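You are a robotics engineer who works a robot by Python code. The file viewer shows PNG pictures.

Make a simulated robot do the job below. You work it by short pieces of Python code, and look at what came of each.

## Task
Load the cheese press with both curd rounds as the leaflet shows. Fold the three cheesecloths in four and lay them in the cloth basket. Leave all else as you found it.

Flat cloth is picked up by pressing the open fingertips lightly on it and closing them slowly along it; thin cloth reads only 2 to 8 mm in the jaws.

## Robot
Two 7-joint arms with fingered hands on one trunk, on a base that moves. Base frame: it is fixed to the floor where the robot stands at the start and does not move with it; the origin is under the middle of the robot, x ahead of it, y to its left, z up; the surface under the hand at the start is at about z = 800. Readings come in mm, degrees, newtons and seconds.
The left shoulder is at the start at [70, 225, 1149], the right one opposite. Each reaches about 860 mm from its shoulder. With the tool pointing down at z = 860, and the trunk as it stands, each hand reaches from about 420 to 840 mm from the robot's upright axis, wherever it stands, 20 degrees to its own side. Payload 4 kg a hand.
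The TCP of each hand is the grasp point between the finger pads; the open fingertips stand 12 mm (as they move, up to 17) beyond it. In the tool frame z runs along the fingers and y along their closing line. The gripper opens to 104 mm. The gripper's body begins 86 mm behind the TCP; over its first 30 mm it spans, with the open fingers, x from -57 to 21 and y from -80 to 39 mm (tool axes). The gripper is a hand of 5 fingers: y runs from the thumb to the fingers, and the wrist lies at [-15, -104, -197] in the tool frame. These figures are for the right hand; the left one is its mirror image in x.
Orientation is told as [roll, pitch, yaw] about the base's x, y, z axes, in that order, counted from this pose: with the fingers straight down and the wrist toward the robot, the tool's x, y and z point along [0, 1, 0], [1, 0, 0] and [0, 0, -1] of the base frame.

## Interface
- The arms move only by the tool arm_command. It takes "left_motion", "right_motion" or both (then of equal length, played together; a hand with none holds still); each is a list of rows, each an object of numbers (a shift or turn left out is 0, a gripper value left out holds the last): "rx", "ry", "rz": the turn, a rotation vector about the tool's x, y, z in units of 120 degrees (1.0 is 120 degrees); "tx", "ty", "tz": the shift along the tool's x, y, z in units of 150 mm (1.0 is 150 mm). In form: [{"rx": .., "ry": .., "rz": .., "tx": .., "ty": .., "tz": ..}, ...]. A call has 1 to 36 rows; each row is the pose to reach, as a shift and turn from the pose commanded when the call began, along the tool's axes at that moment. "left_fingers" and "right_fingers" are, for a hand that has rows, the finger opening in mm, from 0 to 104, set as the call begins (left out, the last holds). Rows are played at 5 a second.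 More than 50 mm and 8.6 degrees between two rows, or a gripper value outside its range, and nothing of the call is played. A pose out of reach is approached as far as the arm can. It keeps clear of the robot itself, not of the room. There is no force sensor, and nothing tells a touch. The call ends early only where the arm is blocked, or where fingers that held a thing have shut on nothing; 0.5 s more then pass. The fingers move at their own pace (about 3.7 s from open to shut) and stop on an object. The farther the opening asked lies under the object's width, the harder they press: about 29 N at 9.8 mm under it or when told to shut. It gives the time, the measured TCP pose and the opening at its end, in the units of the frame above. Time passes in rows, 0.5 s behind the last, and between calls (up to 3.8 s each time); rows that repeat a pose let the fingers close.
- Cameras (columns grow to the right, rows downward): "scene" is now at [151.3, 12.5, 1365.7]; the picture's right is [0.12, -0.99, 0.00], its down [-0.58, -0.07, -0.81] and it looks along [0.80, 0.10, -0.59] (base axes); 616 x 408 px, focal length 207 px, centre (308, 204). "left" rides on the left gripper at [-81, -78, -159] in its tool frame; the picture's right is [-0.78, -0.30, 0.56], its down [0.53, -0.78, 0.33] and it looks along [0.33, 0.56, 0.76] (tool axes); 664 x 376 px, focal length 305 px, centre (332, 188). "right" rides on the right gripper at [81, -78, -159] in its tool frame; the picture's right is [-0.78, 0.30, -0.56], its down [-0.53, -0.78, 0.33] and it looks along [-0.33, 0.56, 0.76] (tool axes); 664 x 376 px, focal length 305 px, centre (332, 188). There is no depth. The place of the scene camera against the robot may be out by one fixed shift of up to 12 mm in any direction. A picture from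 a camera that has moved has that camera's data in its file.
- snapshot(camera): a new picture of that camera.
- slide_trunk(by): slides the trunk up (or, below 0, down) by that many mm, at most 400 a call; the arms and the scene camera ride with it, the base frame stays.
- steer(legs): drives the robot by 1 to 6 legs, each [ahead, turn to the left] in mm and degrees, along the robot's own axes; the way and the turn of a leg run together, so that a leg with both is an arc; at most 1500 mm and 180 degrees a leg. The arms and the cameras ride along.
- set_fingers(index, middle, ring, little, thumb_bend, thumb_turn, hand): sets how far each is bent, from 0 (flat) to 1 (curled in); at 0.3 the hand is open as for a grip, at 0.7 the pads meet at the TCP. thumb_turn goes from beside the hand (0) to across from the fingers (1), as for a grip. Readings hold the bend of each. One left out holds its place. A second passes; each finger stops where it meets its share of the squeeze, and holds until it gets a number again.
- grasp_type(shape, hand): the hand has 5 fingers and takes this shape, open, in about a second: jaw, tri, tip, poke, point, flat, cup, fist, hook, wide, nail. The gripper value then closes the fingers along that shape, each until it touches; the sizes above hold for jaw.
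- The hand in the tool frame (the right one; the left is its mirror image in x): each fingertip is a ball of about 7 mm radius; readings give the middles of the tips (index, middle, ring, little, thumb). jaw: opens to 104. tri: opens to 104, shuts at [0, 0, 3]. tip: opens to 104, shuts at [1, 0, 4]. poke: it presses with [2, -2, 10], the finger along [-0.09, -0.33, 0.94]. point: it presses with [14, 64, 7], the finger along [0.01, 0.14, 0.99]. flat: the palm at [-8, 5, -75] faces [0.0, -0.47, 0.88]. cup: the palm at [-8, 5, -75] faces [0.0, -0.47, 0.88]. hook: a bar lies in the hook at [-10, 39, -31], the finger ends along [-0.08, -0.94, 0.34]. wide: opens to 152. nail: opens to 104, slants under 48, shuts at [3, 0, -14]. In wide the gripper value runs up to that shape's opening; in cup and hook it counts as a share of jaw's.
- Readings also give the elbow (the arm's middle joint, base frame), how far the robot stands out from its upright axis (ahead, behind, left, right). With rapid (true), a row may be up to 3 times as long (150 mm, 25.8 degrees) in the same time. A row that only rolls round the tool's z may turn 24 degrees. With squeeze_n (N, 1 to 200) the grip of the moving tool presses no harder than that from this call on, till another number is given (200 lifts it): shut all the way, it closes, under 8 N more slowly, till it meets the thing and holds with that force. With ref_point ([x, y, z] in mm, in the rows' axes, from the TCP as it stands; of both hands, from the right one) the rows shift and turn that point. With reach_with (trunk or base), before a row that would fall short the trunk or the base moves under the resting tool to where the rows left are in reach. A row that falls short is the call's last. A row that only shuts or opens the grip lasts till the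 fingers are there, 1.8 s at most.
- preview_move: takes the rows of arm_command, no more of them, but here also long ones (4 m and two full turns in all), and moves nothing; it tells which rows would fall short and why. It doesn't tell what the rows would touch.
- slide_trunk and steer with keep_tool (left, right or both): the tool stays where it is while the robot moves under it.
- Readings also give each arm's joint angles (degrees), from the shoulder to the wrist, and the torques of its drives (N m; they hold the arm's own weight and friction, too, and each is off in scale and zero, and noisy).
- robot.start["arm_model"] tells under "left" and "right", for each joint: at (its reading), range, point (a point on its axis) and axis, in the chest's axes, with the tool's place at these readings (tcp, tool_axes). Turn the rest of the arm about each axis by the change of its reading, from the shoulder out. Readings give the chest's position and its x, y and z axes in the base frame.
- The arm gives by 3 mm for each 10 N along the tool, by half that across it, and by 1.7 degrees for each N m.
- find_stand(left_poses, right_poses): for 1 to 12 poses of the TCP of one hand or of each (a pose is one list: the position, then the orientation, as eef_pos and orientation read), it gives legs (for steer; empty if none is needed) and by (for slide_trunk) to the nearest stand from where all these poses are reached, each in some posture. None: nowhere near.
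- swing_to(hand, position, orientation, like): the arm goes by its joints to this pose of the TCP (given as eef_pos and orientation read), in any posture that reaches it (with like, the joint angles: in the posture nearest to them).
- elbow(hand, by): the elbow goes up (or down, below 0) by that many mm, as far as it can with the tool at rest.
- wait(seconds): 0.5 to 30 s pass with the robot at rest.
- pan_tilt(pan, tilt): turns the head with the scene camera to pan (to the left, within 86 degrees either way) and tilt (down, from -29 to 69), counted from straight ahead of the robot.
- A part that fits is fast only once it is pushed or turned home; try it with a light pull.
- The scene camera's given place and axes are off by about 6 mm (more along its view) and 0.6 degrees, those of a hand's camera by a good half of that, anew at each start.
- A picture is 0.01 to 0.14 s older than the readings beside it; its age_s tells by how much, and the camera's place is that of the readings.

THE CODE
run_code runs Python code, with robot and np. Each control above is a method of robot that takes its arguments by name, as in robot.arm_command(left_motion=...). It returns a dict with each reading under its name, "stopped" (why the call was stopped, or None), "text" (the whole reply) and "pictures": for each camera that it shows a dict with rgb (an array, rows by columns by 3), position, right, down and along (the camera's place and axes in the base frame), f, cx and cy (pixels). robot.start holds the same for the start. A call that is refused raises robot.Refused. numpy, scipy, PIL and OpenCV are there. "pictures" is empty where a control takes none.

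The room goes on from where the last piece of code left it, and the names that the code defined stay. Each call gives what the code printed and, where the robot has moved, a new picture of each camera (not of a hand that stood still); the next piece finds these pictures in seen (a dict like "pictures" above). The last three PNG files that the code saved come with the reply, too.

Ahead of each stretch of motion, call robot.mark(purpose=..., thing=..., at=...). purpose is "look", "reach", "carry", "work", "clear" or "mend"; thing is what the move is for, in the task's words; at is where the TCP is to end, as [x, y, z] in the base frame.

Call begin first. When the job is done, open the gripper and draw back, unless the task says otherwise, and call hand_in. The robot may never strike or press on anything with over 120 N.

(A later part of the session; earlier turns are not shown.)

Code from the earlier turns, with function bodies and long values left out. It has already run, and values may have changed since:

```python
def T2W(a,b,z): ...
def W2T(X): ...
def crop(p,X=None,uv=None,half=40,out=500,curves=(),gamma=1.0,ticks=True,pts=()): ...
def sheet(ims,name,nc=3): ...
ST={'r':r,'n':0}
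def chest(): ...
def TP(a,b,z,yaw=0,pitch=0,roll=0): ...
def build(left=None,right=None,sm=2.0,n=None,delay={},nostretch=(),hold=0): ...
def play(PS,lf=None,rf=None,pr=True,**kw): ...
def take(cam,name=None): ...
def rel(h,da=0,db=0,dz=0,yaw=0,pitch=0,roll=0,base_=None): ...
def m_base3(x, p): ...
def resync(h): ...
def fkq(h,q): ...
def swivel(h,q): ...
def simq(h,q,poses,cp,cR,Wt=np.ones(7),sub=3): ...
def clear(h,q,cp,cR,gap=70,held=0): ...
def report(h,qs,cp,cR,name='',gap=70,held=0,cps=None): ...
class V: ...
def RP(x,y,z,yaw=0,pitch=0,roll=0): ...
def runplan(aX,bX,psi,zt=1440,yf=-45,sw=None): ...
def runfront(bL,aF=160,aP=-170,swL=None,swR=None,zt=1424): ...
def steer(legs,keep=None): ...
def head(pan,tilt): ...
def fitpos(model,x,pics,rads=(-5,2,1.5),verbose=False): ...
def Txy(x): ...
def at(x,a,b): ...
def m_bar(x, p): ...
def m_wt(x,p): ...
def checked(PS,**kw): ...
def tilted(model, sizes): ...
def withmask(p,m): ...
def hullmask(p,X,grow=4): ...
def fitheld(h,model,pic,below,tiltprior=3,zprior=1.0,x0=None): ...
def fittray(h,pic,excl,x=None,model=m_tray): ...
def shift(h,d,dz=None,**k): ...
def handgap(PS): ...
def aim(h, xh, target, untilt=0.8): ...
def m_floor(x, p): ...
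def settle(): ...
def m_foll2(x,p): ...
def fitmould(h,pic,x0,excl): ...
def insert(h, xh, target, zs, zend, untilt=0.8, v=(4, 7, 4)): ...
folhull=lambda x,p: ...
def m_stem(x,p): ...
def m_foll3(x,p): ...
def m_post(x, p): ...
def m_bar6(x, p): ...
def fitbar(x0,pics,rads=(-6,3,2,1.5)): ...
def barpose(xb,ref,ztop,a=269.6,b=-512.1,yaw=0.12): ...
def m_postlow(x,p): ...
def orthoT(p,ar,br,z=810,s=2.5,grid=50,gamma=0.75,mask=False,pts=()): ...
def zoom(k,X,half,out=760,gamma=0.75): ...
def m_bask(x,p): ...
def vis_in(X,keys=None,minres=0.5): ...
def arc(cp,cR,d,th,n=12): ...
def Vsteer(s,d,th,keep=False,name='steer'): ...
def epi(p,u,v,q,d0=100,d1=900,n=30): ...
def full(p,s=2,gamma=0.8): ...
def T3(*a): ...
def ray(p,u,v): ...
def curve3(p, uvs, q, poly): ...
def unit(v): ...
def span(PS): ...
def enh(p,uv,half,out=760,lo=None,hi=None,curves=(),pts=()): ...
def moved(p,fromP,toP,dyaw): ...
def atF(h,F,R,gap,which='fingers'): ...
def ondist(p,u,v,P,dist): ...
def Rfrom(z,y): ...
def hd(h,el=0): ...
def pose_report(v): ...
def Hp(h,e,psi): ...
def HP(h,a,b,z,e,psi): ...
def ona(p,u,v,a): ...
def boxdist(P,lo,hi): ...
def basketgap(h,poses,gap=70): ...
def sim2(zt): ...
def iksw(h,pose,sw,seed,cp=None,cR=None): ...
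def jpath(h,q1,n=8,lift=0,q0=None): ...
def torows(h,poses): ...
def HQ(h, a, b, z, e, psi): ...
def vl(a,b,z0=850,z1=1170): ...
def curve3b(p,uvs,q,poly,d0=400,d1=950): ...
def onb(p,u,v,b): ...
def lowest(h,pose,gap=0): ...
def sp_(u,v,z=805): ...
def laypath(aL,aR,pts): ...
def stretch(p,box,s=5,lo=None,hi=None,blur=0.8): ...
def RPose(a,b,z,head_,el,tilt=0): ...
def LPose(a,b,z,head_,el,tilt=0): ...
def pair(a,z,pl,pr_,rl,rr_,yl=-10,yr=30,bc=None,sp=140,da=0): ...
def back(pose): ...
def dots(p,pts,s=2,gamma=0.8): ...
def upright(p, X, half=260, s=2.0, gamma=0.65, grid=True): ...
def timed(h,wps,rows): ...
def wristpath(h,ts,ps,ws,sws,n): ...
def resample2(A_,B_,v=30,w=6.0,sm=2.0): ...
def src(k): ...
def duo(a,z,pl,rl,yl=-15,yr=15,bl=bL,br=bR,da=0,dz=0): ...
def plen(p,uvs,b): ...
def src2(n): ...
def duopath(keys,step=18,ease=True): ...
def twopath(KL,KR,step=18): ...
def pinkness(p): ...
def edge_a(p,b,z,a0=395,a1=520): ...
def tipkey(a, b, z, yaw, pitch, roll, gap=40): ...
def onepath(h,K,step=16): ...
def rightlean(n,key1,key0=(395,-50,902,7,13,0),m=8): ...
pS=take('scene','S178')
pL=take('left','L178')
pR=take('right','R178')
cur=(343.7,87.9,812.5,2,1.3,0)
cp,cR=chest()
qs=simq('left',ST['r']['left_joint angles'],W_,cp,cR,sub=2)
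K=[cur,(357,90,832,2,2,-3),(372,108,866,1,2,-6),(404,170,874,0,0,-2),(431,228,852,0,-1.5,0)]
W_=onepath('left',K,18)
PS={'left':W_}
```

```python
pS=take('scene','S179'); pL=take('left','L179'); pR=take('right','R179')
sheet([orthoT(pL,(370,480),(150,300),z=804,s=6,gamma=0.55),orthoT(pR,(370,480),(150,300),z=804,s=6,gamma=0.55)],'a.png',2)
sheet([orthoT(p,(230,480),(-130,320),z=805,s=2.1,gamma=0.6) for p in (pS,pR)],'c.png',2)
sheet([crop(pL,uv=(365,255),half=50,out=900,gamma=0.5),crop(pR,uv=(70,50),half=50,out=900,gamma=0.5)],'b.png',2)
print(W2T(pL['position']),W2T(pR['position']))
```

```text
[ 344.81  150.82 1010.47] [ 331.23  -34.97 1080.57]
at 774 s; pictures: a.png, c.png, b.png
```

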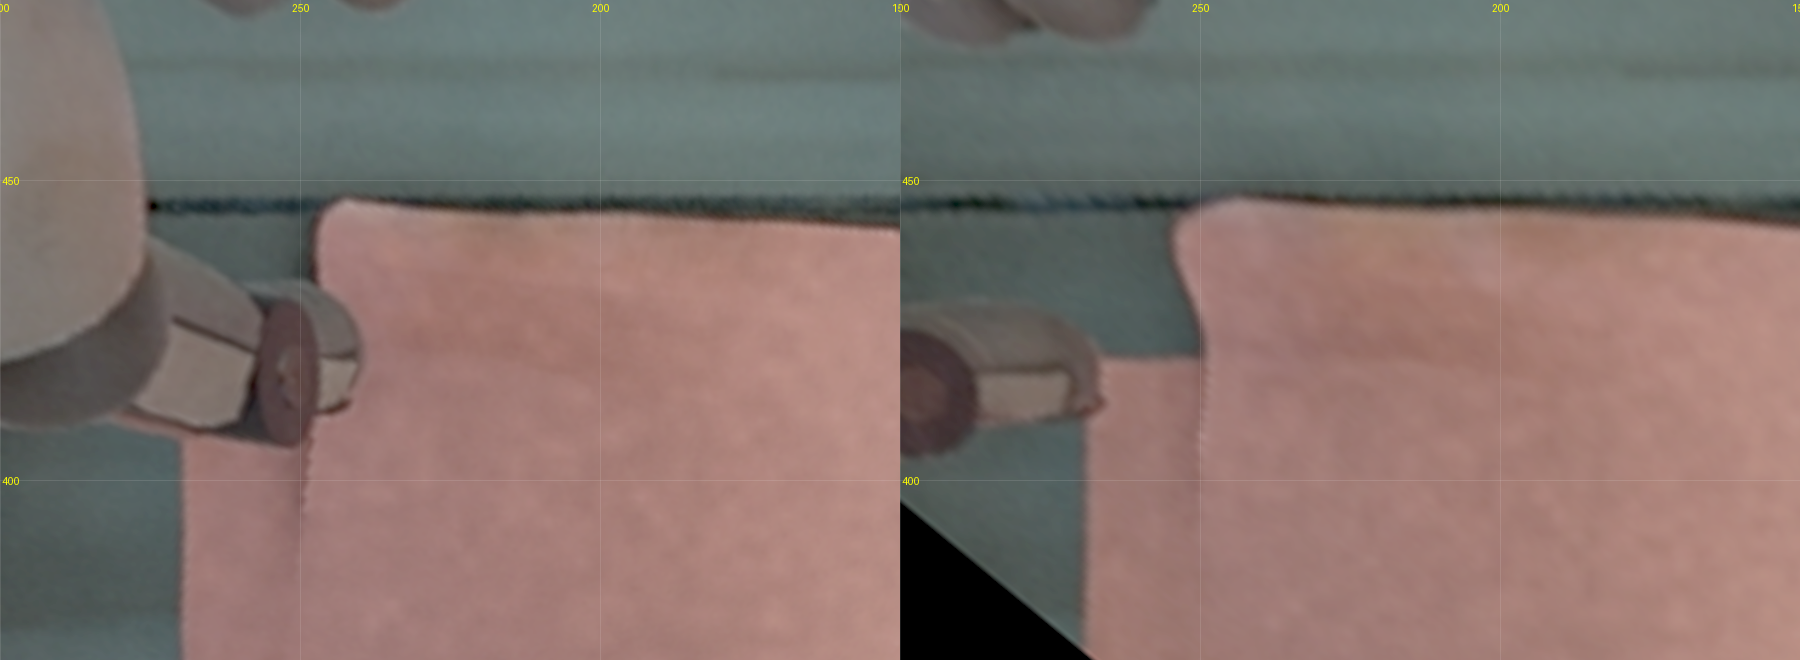

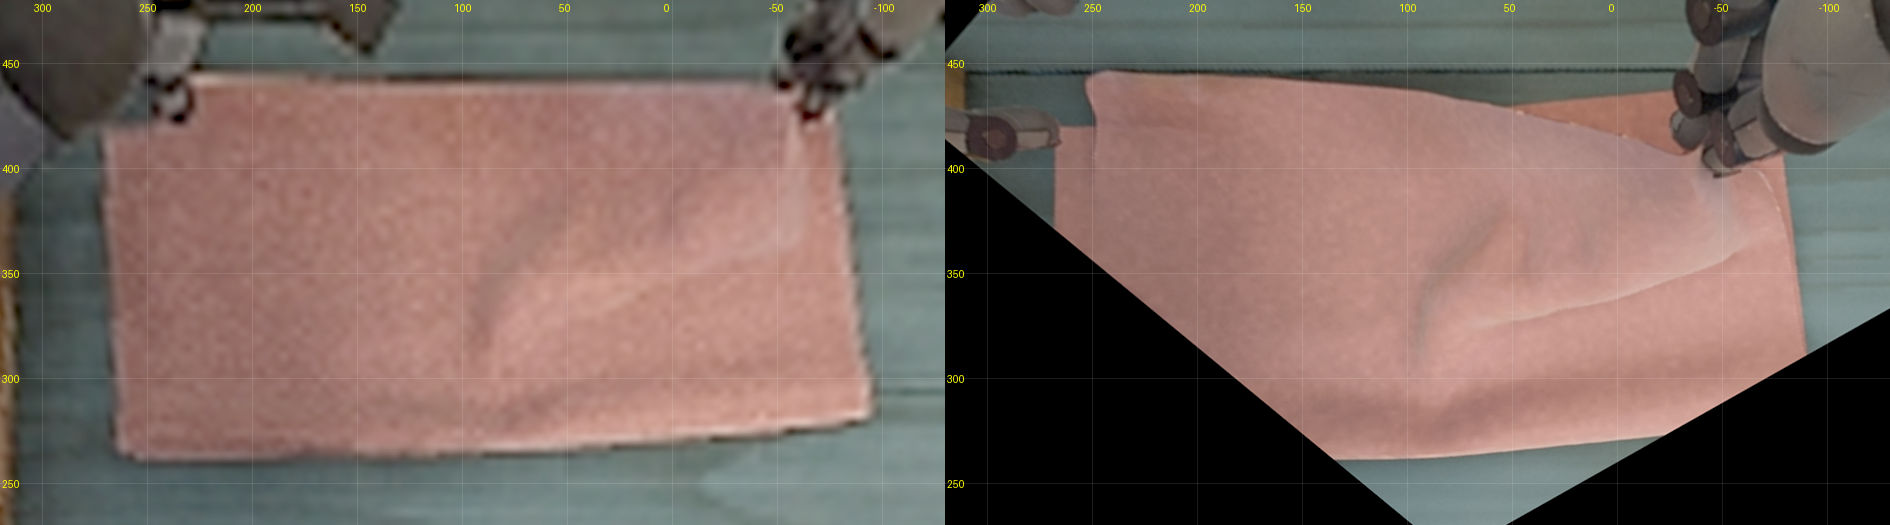

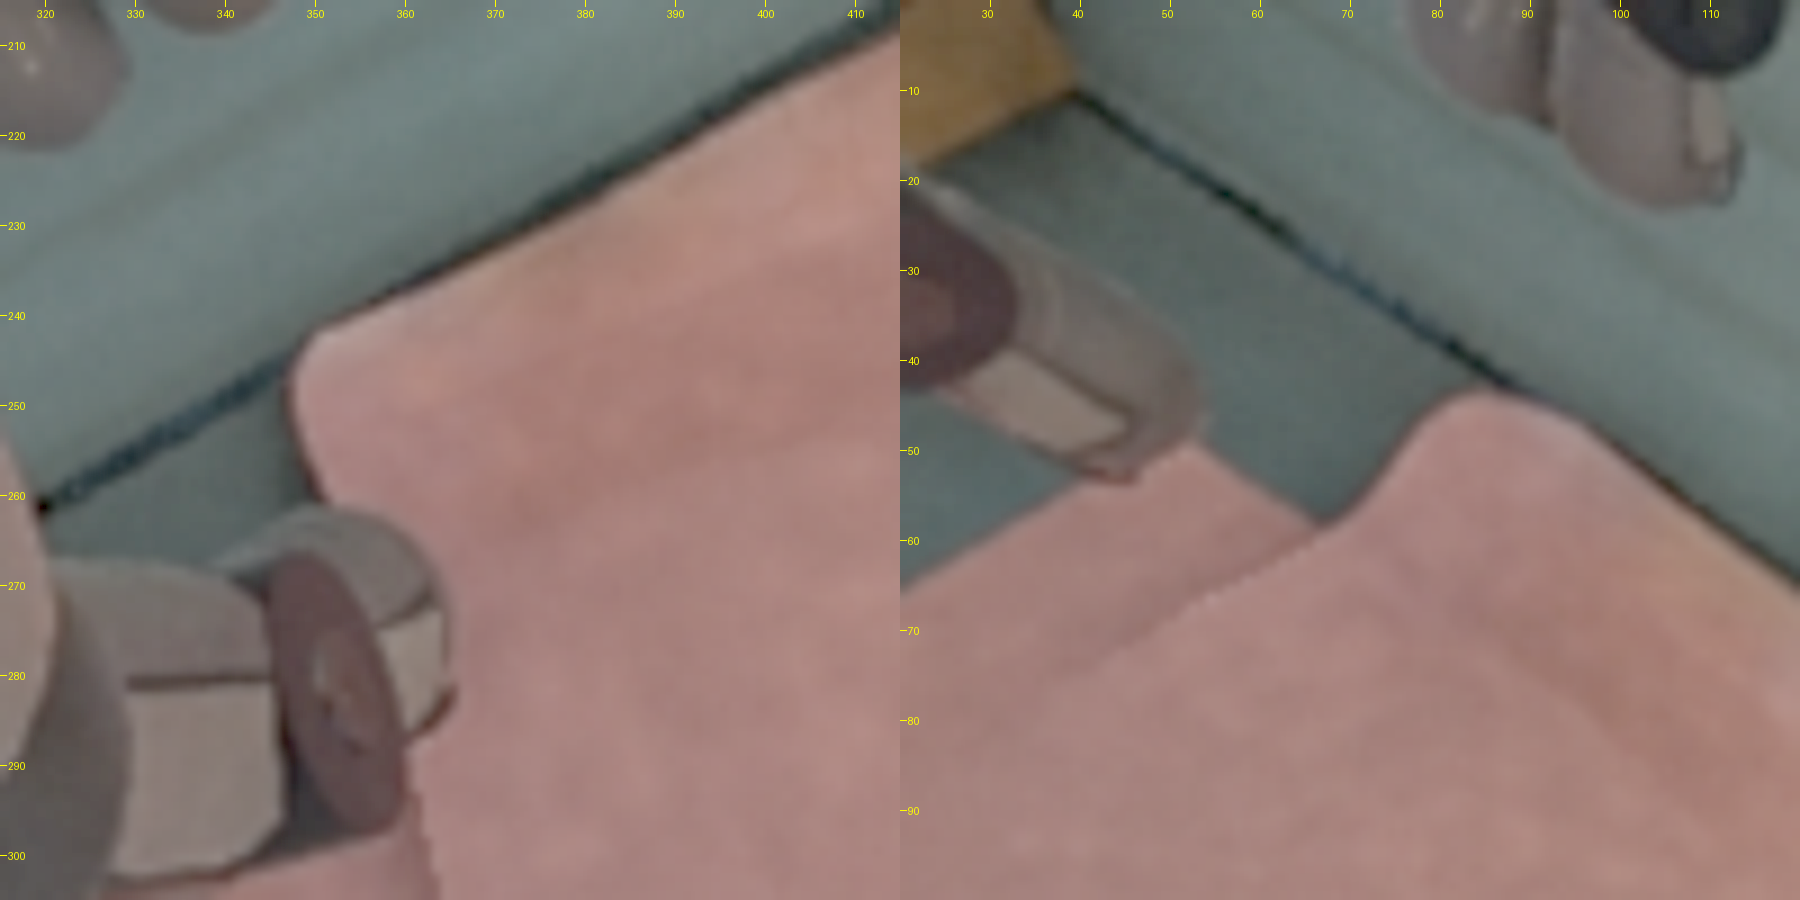

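```python
Lw=[TP(435,226,826,0,-2,0)+(14,5),TP(435.5,226,809.8,0,-2,0)+(7,5)]
PS=build(left=Lw,sm=0.8); print([W2T(p).round(1).tolist() for p,R in PS['left']])
robot.mark(purpose='mend',thing='pink cheesecloth: pinch the overhanging left corner of the top layer',at=list(map(float,T2W(435.5,226,809.8))))
r_=checked(PS); print(r_['left_fingertips'])
PS={'left':[TP(435.5-min(i+1,7)*1.4,226,809.8+min(i+1,7)*0.1,0,-2,0) for i in range(10)]}
r_=play(PS,lf=0,squeeze_n=14); print(r_['left_fingertips'])
```

```text
[[432.3, 227.4, 843.7], [434.4, 226.3, 830.0], [435.2, 226.0, 821.0], [435.4, 226.0, 814.0], [435.5, 226.0, 809.8]]
left(5)      arm leaf 383 post 540 | hand leaf 292 post 462 wall 464 | marg 42 J2 | L 524-549 | sw 55..56 end 55 [ 33  20 -65  69   4 -49  64]
t 775.8 chest [-162.4, 85.8, 1372.5] hd 12.91
left T [436.1 224.9 813.1] oriT [-0.2 -2.  -0.1] err [ 0.6 -1.1  3.3] gap 38.3 q [ 33  20 -64  70   4 -49  63] elbT [ 110  438 1111]
[[-8.7, 24.6, 3.9], [8.6, 24.9, 3.8], [25.2, -6.1, -54.5], [37.3, -7.8, -62.1], [-0.3, -26.1, 2.4]]
t 778.3 chest [-162.1, 85.7, 1372.4] hd 12.90
left T [426.9 224.2 813.6] oriT [-0.3 -2.2 -0.1] err [ 1.2 -1.8  3.1] gap 0.0 q [ 32  20 -64  72   3 -50  64] elbT [ 104  444 1108]
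[[-8.2, 2.0, 4.5], [8.0, 2.2, 4.7], [24.6, -7.0, -57.5], [35.8, -6.8, -65.3], [0.4, -7.5, 4.1]]
at 778 s; pictures: scene, left
```

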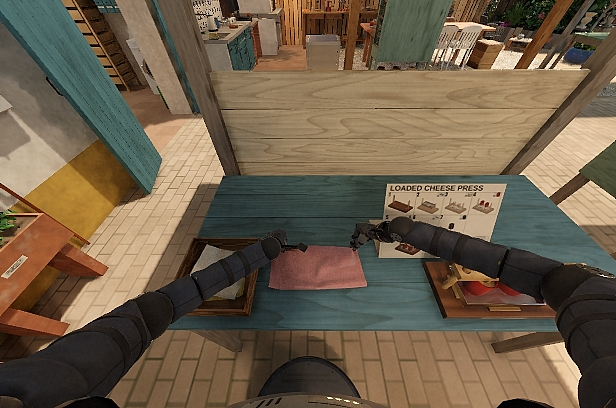

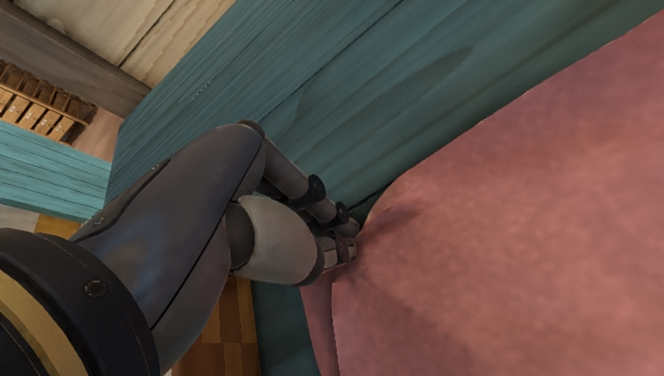

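```python
pS=take('scene','S180'); pL=take('left','L180'); pR=take('right','R180')
sheet([crop(pL,uv=(355,245),half=60,out=900,gamma=0.5),crop(pR,uv=(80,60),half=50,out=900,gamma=0.5)],'b.png',2)
sheet([orthoT(p,(230,480),(-130,320),z=805,s=2.1,gamma=0.6) for p in (pS,pR)],'c.png',2)
```

```text
at 778 s; pictures: b.png, c.png
```

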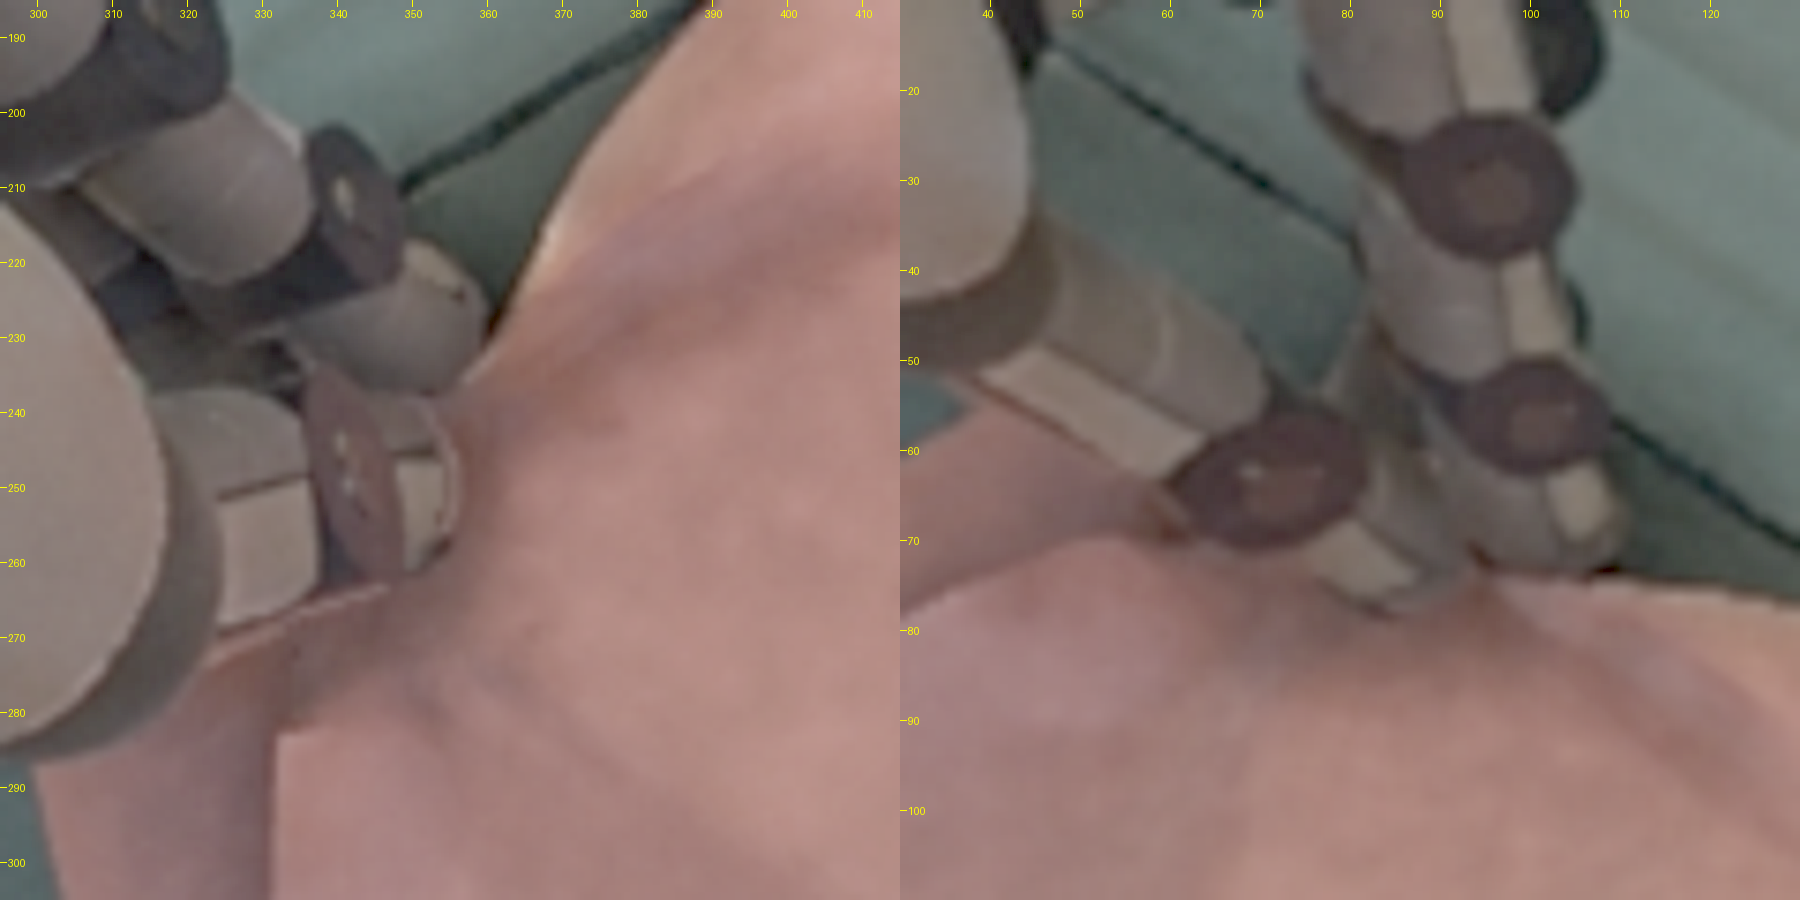

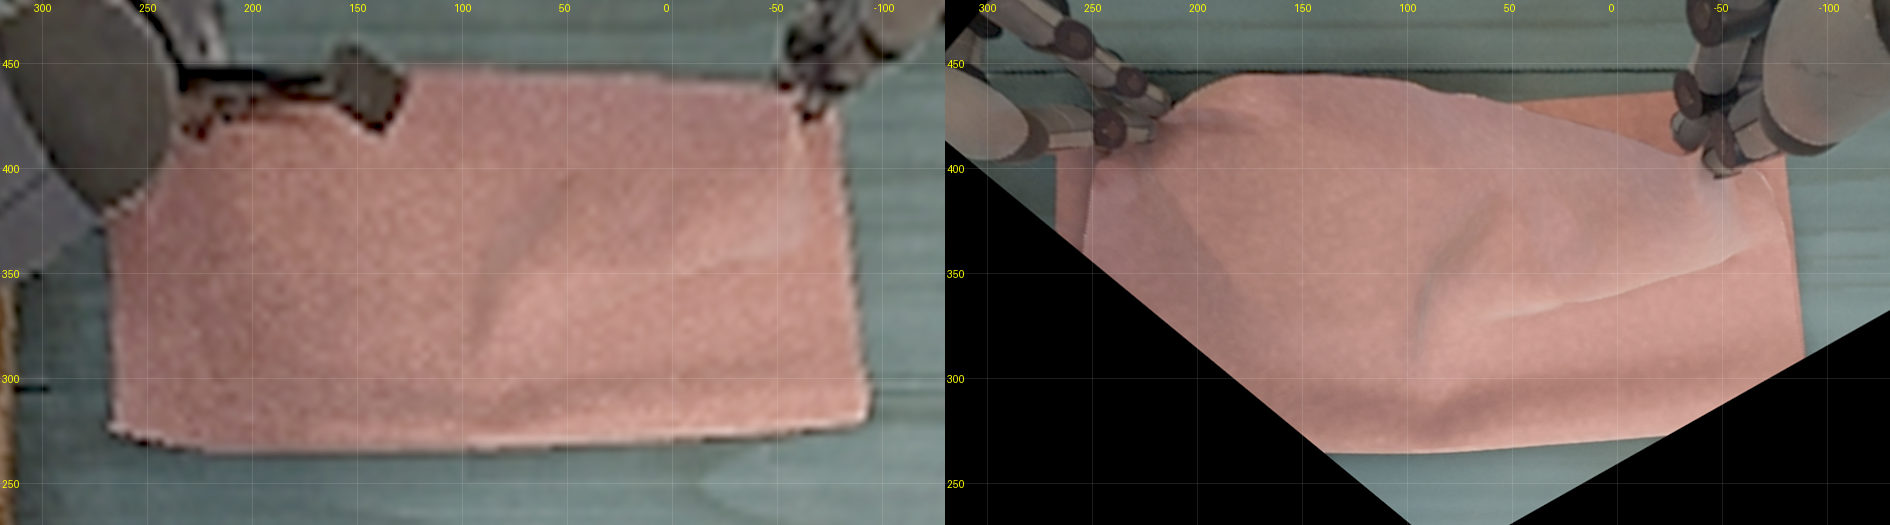

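```python
Lw=[TP(425,226,822,0,-1,0)+(7,5),TP(418,228,852,0,3,0)+(14,5)]
PS=build(left=Lw,sm=0.8)
robot.mark(purpose='mend',thing='pink cheesecloth: lift the top layer by both corners to lay it true',at=list(map(float,T2W(418,228,852))))
r_=checked(PS); print(r_['left_fingertips'])
```

```text
left(5)      arm leaf 387 post 540 | hand leaf 296 post 461 wall 474 | marg 43 J2 | L 516-539 | sw 55..56 end 56 [ 34  24 -63  80  13 -59  59]
t 779.9 chest [-161.3, 86.2, 1372.5] hd 12.91
left T [418.6 228.2 851.4] oriT [ 0.1  3.1 -0.1] err [ 0.6  0.2 -0.6] gap 0.0 q [ 35  24 -64  80  13 -59  59] elbT [ 115  461 1124]
[[-8.2, 2.0, 4.5], [8.0, 2.2, 4.7], [24.6, -4.6, -66.1], [35.8, -5.9, -70.8], [0.0, -7.4, 3.2]]
at 780 s; pictures: scene, left
```

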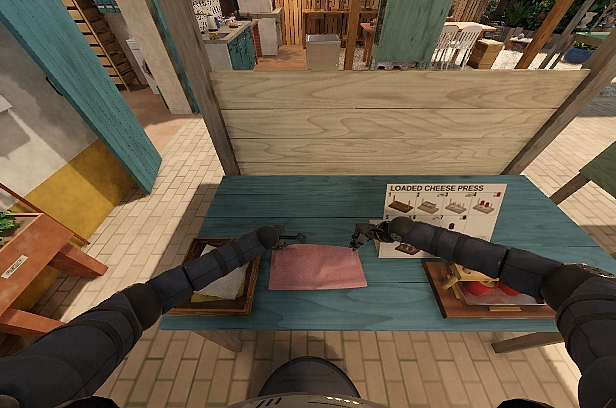

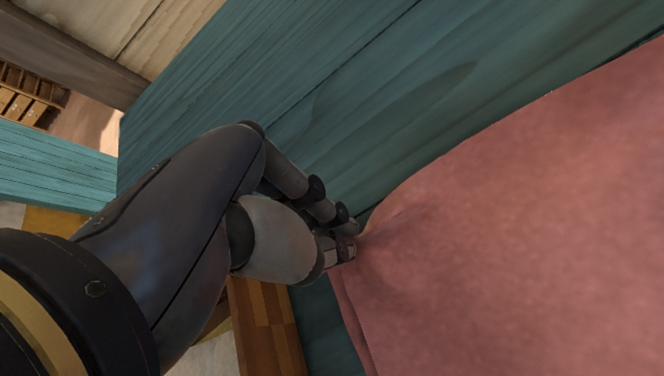

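```python
pS=take('scene','S181'); pL=take('left','L181'); pR=take('right','R181')
sheet([crop(pL,uv=(355,275),half=80,out=900,gamma=0.5),crop(pR,uv=(75,70),half=70,out=900,gamma=0.5)],'b.png',2)
sheet([orthoT(p,(230,480),(-130,320),z=805,s=2.1,gamma=0.6) for p in (pS,pR,pL)],'c.png',2)
```

```text
at 780 s; pictures: b.png, c.png
```

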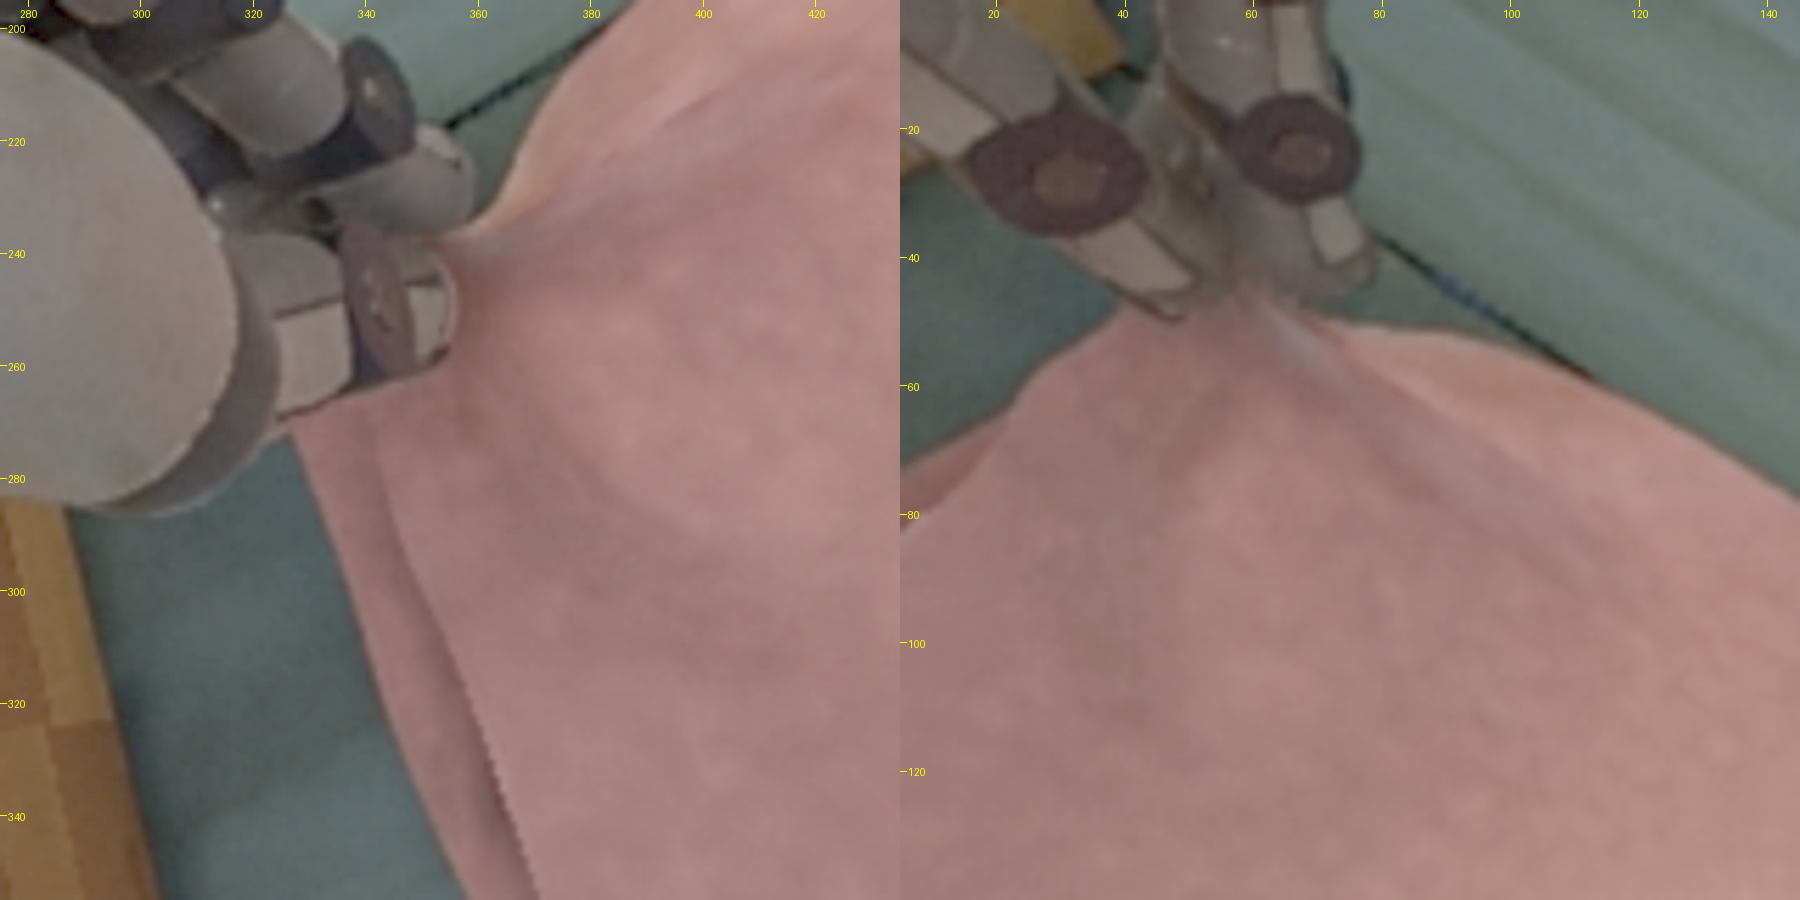

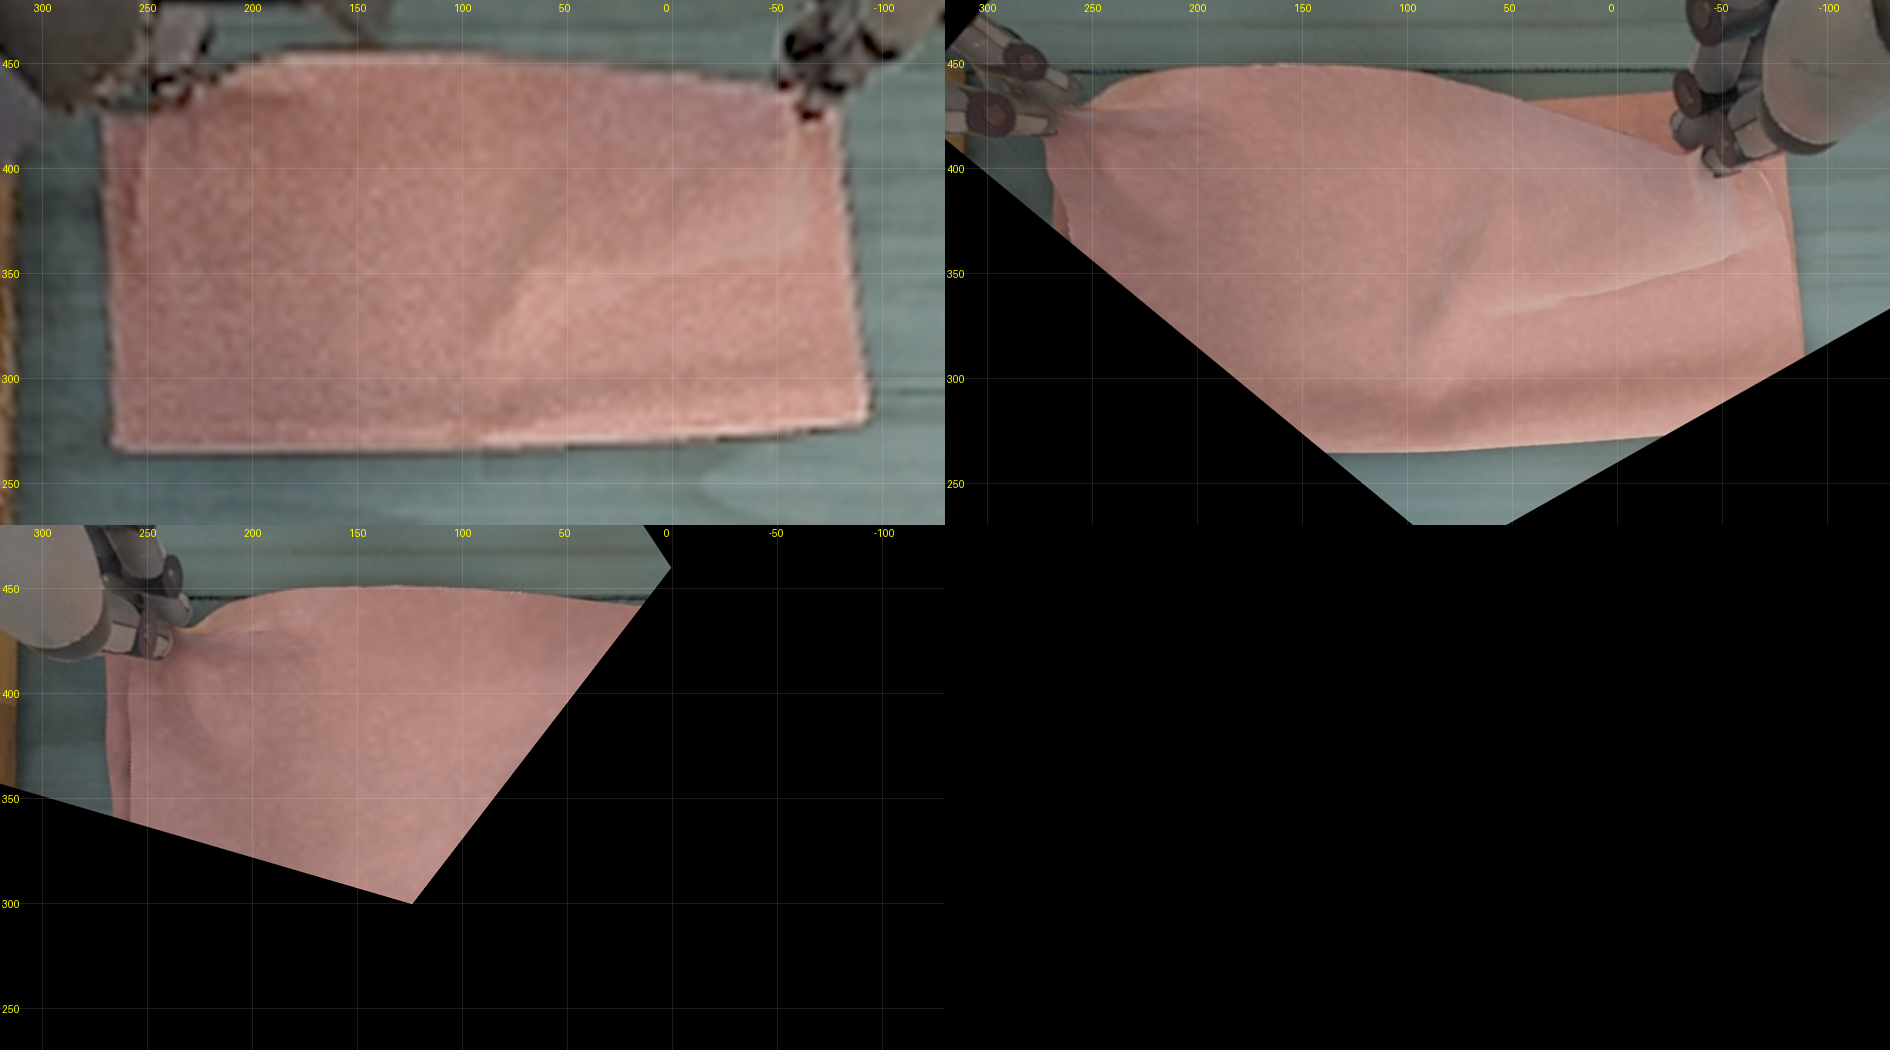

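```python
KL=[(418,228,852,0,3,0),(382,237,898,1,5,-2),(320,243,934,2,6,-4),(258,245,944,2,6,-6)]
KR=[(390,-46.3,894,12,8,19),(368,-48,917,8,8,15),(325,-49,948,5,8,11),(271,-49,962,3,8,8)]
PS=twopath(KL,KR,17); print(span(PS),len(PS['left']),handgap(PS))
robot.mark(purpose='mend',thing='pink cheesecloth: lift the top layer by both corners to lay it true',at=list(map(float,T2W(258,245,944))))
r_=checked(PS); print(r_['left_fingertips'],r_['right_fingertips'])
```

```text
[280. 282. 284. 286. 287. 289. 291. 292. 293. 294. 294. 295. 295.] 13 110.79580638655494
left(13)     arm leaf 400 post 548 | hand leaf 310 post 466 wall 482 | marg 20 J4 | L 336-508 | sw 56..58 end 58 [ 22  43 -61 124  12 -78  72]
right(13)    arm leaf 160 post 149 | hand leaf 54 post 187 wall 497 | marg 19 J4 | L 334-484 | sw 82..85 end 82 [ 42  57 -78 124  27 -64  76]
t 783.1 chest [-161.2, 86.2, 1372.3] hd 12.91
left T [258.  244.8 943.7] oriT [-6.1  6.2  1.8] err [-0.  -0.2 -0.3] gap 0.0 q [ 23  43 -62 124  13 -78  72] elbT [  38  556 1142]
right T [271.1 -49.2 962.1] oriT [7.9 8.1 3. ] err [ 0.1 -0.2  0.1] gap 0.0 q [ 42  57 -78 124  27 -64  76] elbT [  67 -371 1229]
[[-8.2, 2.0, 4.5], [8.0, 2.2, 4.7], [24.6, -4.6, -66.1], [35.8, -5.9, -70.8], [0.0, -7.4, 3.2]] [[9.6, 1.9, 4.6], [-8.0, -2.3, 2.9], [-24.8, -5.1, -65.6], [-36.7, -5.2, -69.7], [1.2, -6.3, 3.8]]
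at 783 s; pictures: scene, right, left
```

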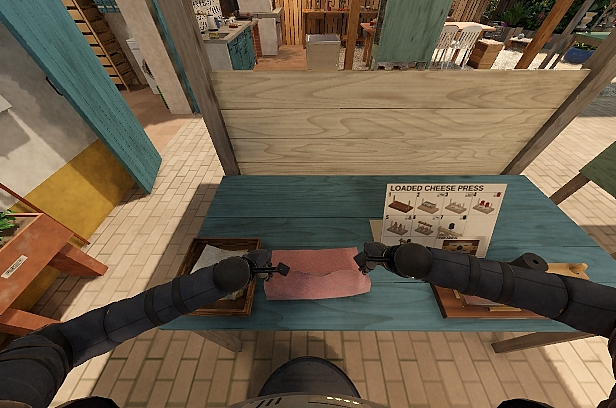

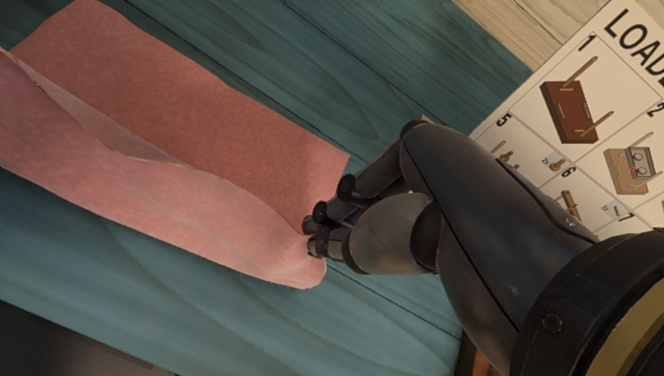

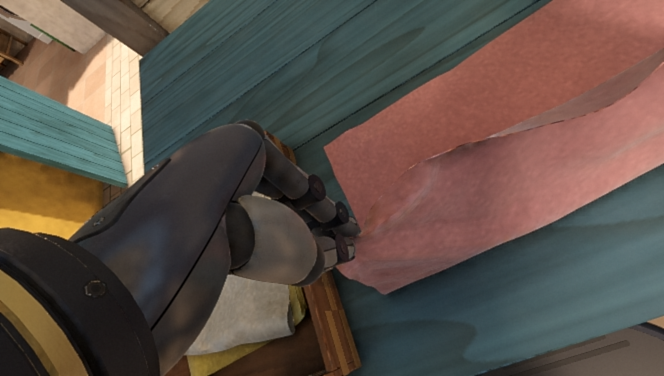

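```python
pS=take('scene','S182'); pL=take('left','L182'); pR=take('right','R182')
sheet([orthoT(p,(200,470),(-130,320),z=804,s=2.1,gamma=0.65) for p in (pS,pL,pR)]+[crop(pS,uv=(316,275),half=62,out=566,gamma=0.7)],'c.png',2)
sheet([orthoT(pL,(220,310),(-130,320),z=945,s=2.1,gamma=0.65),orthoT(pR,(220,310),(-130,320),z=950,s=2.1,gamma=0.65)],'d.png',1)
sheet([full(pL,1.5,0.6),full(pR,1.5,0.6)],'l.png',2)
```

```text
at 784 s; pictures: c.png, d.png, l.png
```

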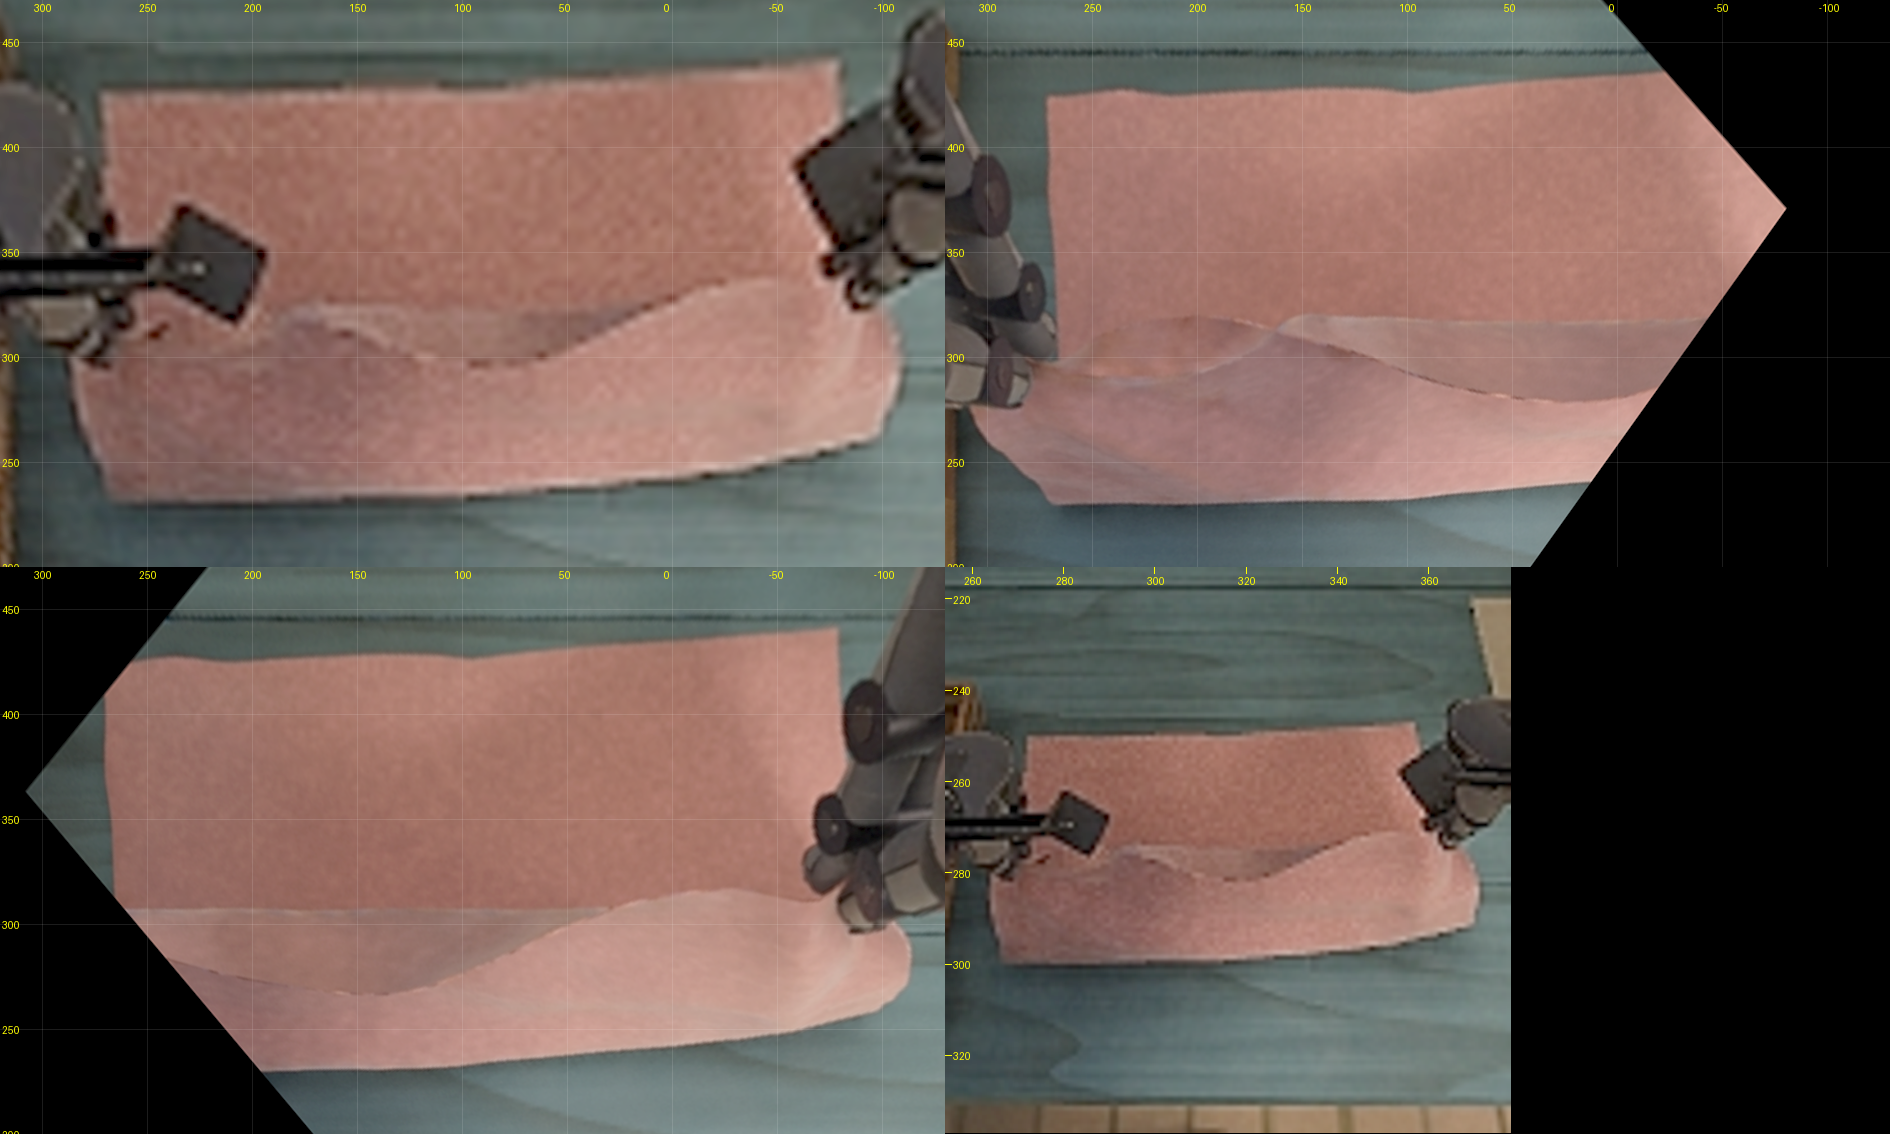

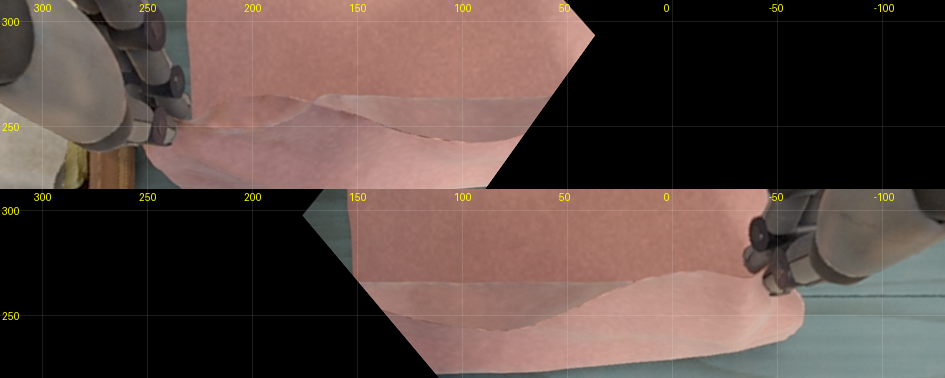

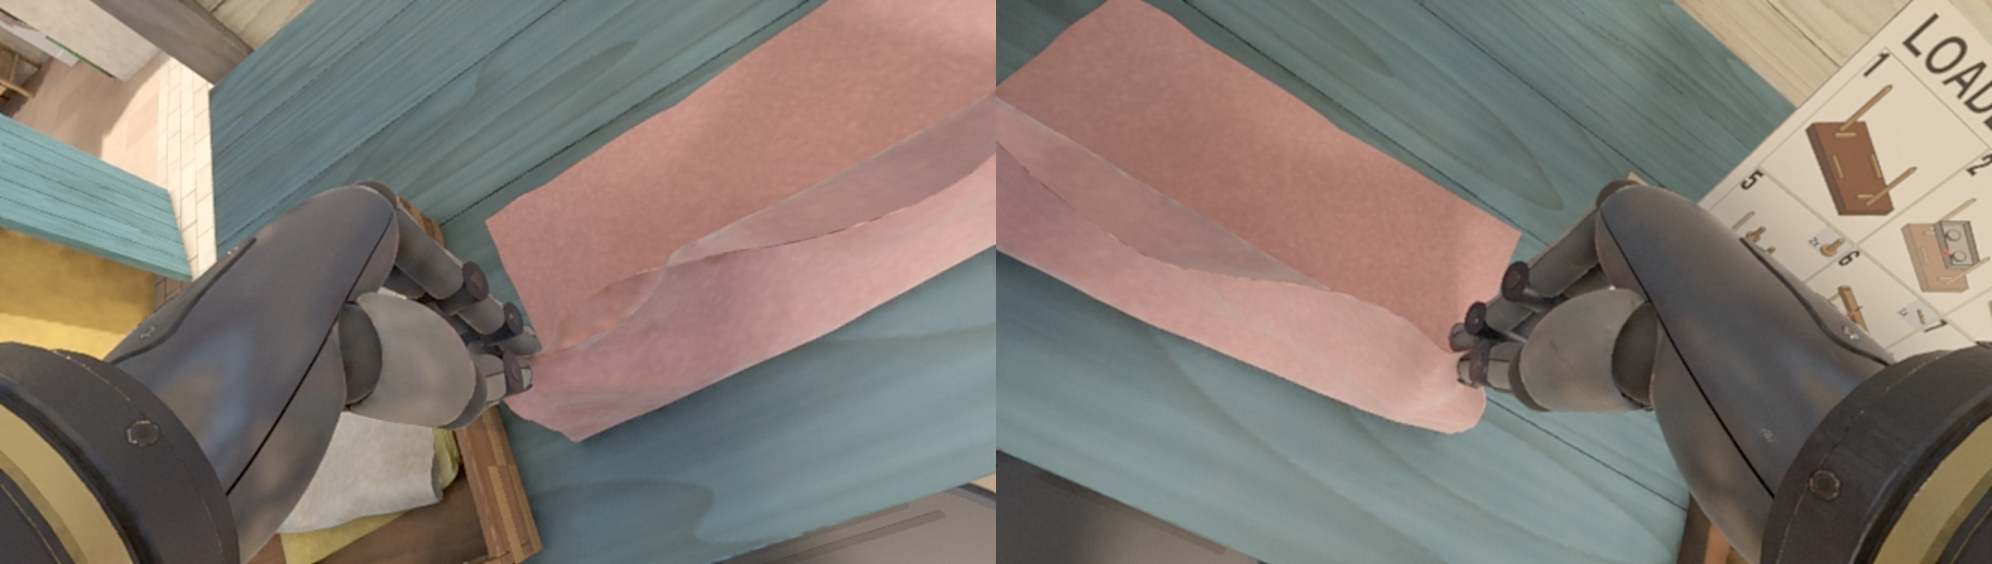

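```python
KL=[(258,245,944,2,6,-6),(300,249,914,3,11,-2),(345,250,878,3,15,3),(381,250,845,2,19,7),(398.5,250,823,1,20,9)]
KR=[(271,-49,962,3,8,8),(314,-54,924,1,12,5),(358,-55.5,883,0,16,2),(394,-56,846,0,19,0),(411,-56,823,0,20,0)]
PS=twopath(KL,KR,17); print(span(PS),len(PS['left']),handgap(PS),basketgap('left',PS['left'],0),basketgap('left',PS['left'][-1:],26))
robot.mark(purpose='work',thing='pink cheesecloth: first fold, top edge onto the hem',at=list(map(float,T2W(398.5,250,823))))
r_=checked(PS); print(r_['left_fingertips'],r_['right_fingertips'])
```

```text
[296. 300. 302. 304. 304. 305. 306. 306. 306. 306. 306. 306. 306.] 13 57.52375182754044 12.6 11.2
left(13)     arm leaf 370 post 540 | hand leaf 288 post 466 wall 486 | marg 21 J4 | L 344-557 | sw 58..58 end 58 [ 41  18 -66  66  27 -69  46]
right(13)    arm leaf 113 post 165 | hand leaf 40 post 228 wall 475 | marg 21 J4 | L 343-556 | sw 79..81 end 79 [ 49  29 -81  67  46 -54  49]
t 786.6 chest [-161.3, 86.1, 1372.7] hd 12.91
left T [399.2 249.9 822.2] oriT [ 9.2 20.1  1. ] err [ 0.7 -0.1 -0.8] gap 0.0 q [ 40  18 -66  66  26 -69  46] elbT [ 145  428 1134]
right T [410.9 -55.9 822.9] oriT [ 0.2 19.9 -0.2] err [-0.1  0.1 -0.1] gap 0.0 q [ 48  28 -80  67  46 -54  49] elbT [ 159 -245 1177]
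[[-8.9, 2.6, 3.6], [8.0, 2.2, 4.7], [24.6, -4.6, -66.1], [35.8, -5.9, -70.8], [0.0, -7.4, 3.2]] [[9.6, 1.9, 4.6], [-8.0, -2.3, 2.9], [-24.8, -5.1, -65.6], [-36.7, -5.2, -69.7], [1.2, -6.3, 3.8]]
at 787 s; pictures: scene, right, left
```

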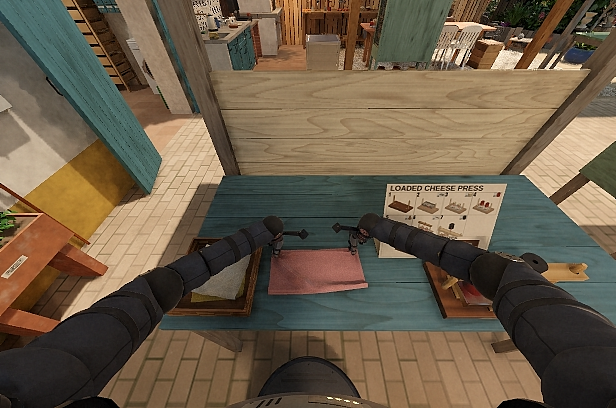

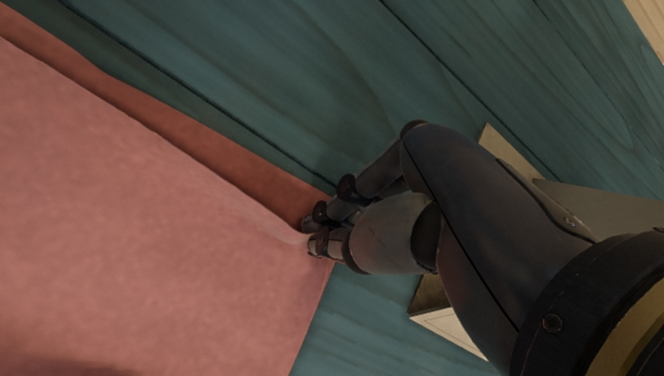

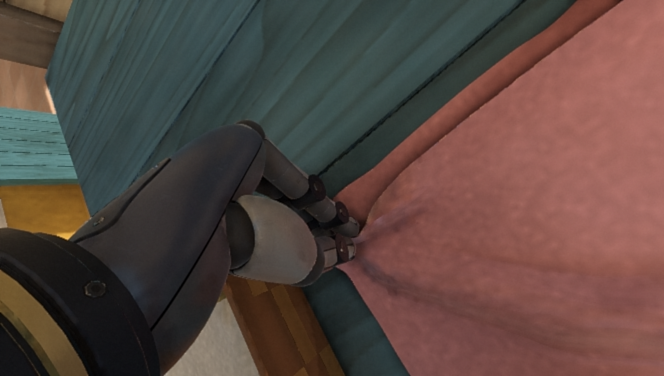

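```python
pS=take('scene','S183'); pL=take('left','L183'); pR=take('right','R183')
sheet([orthoT(p,(220,480),(-130,320),z=806,s=2.1,gamma=0.65) for p in (pS,pL,pR)],'c.png',2)
full(pL,2,0.55).save('l.png'); full(pR,2,0.55).save('r.png')
```

```text
at 787 s; pictures: c.png, l.png, r.png
```

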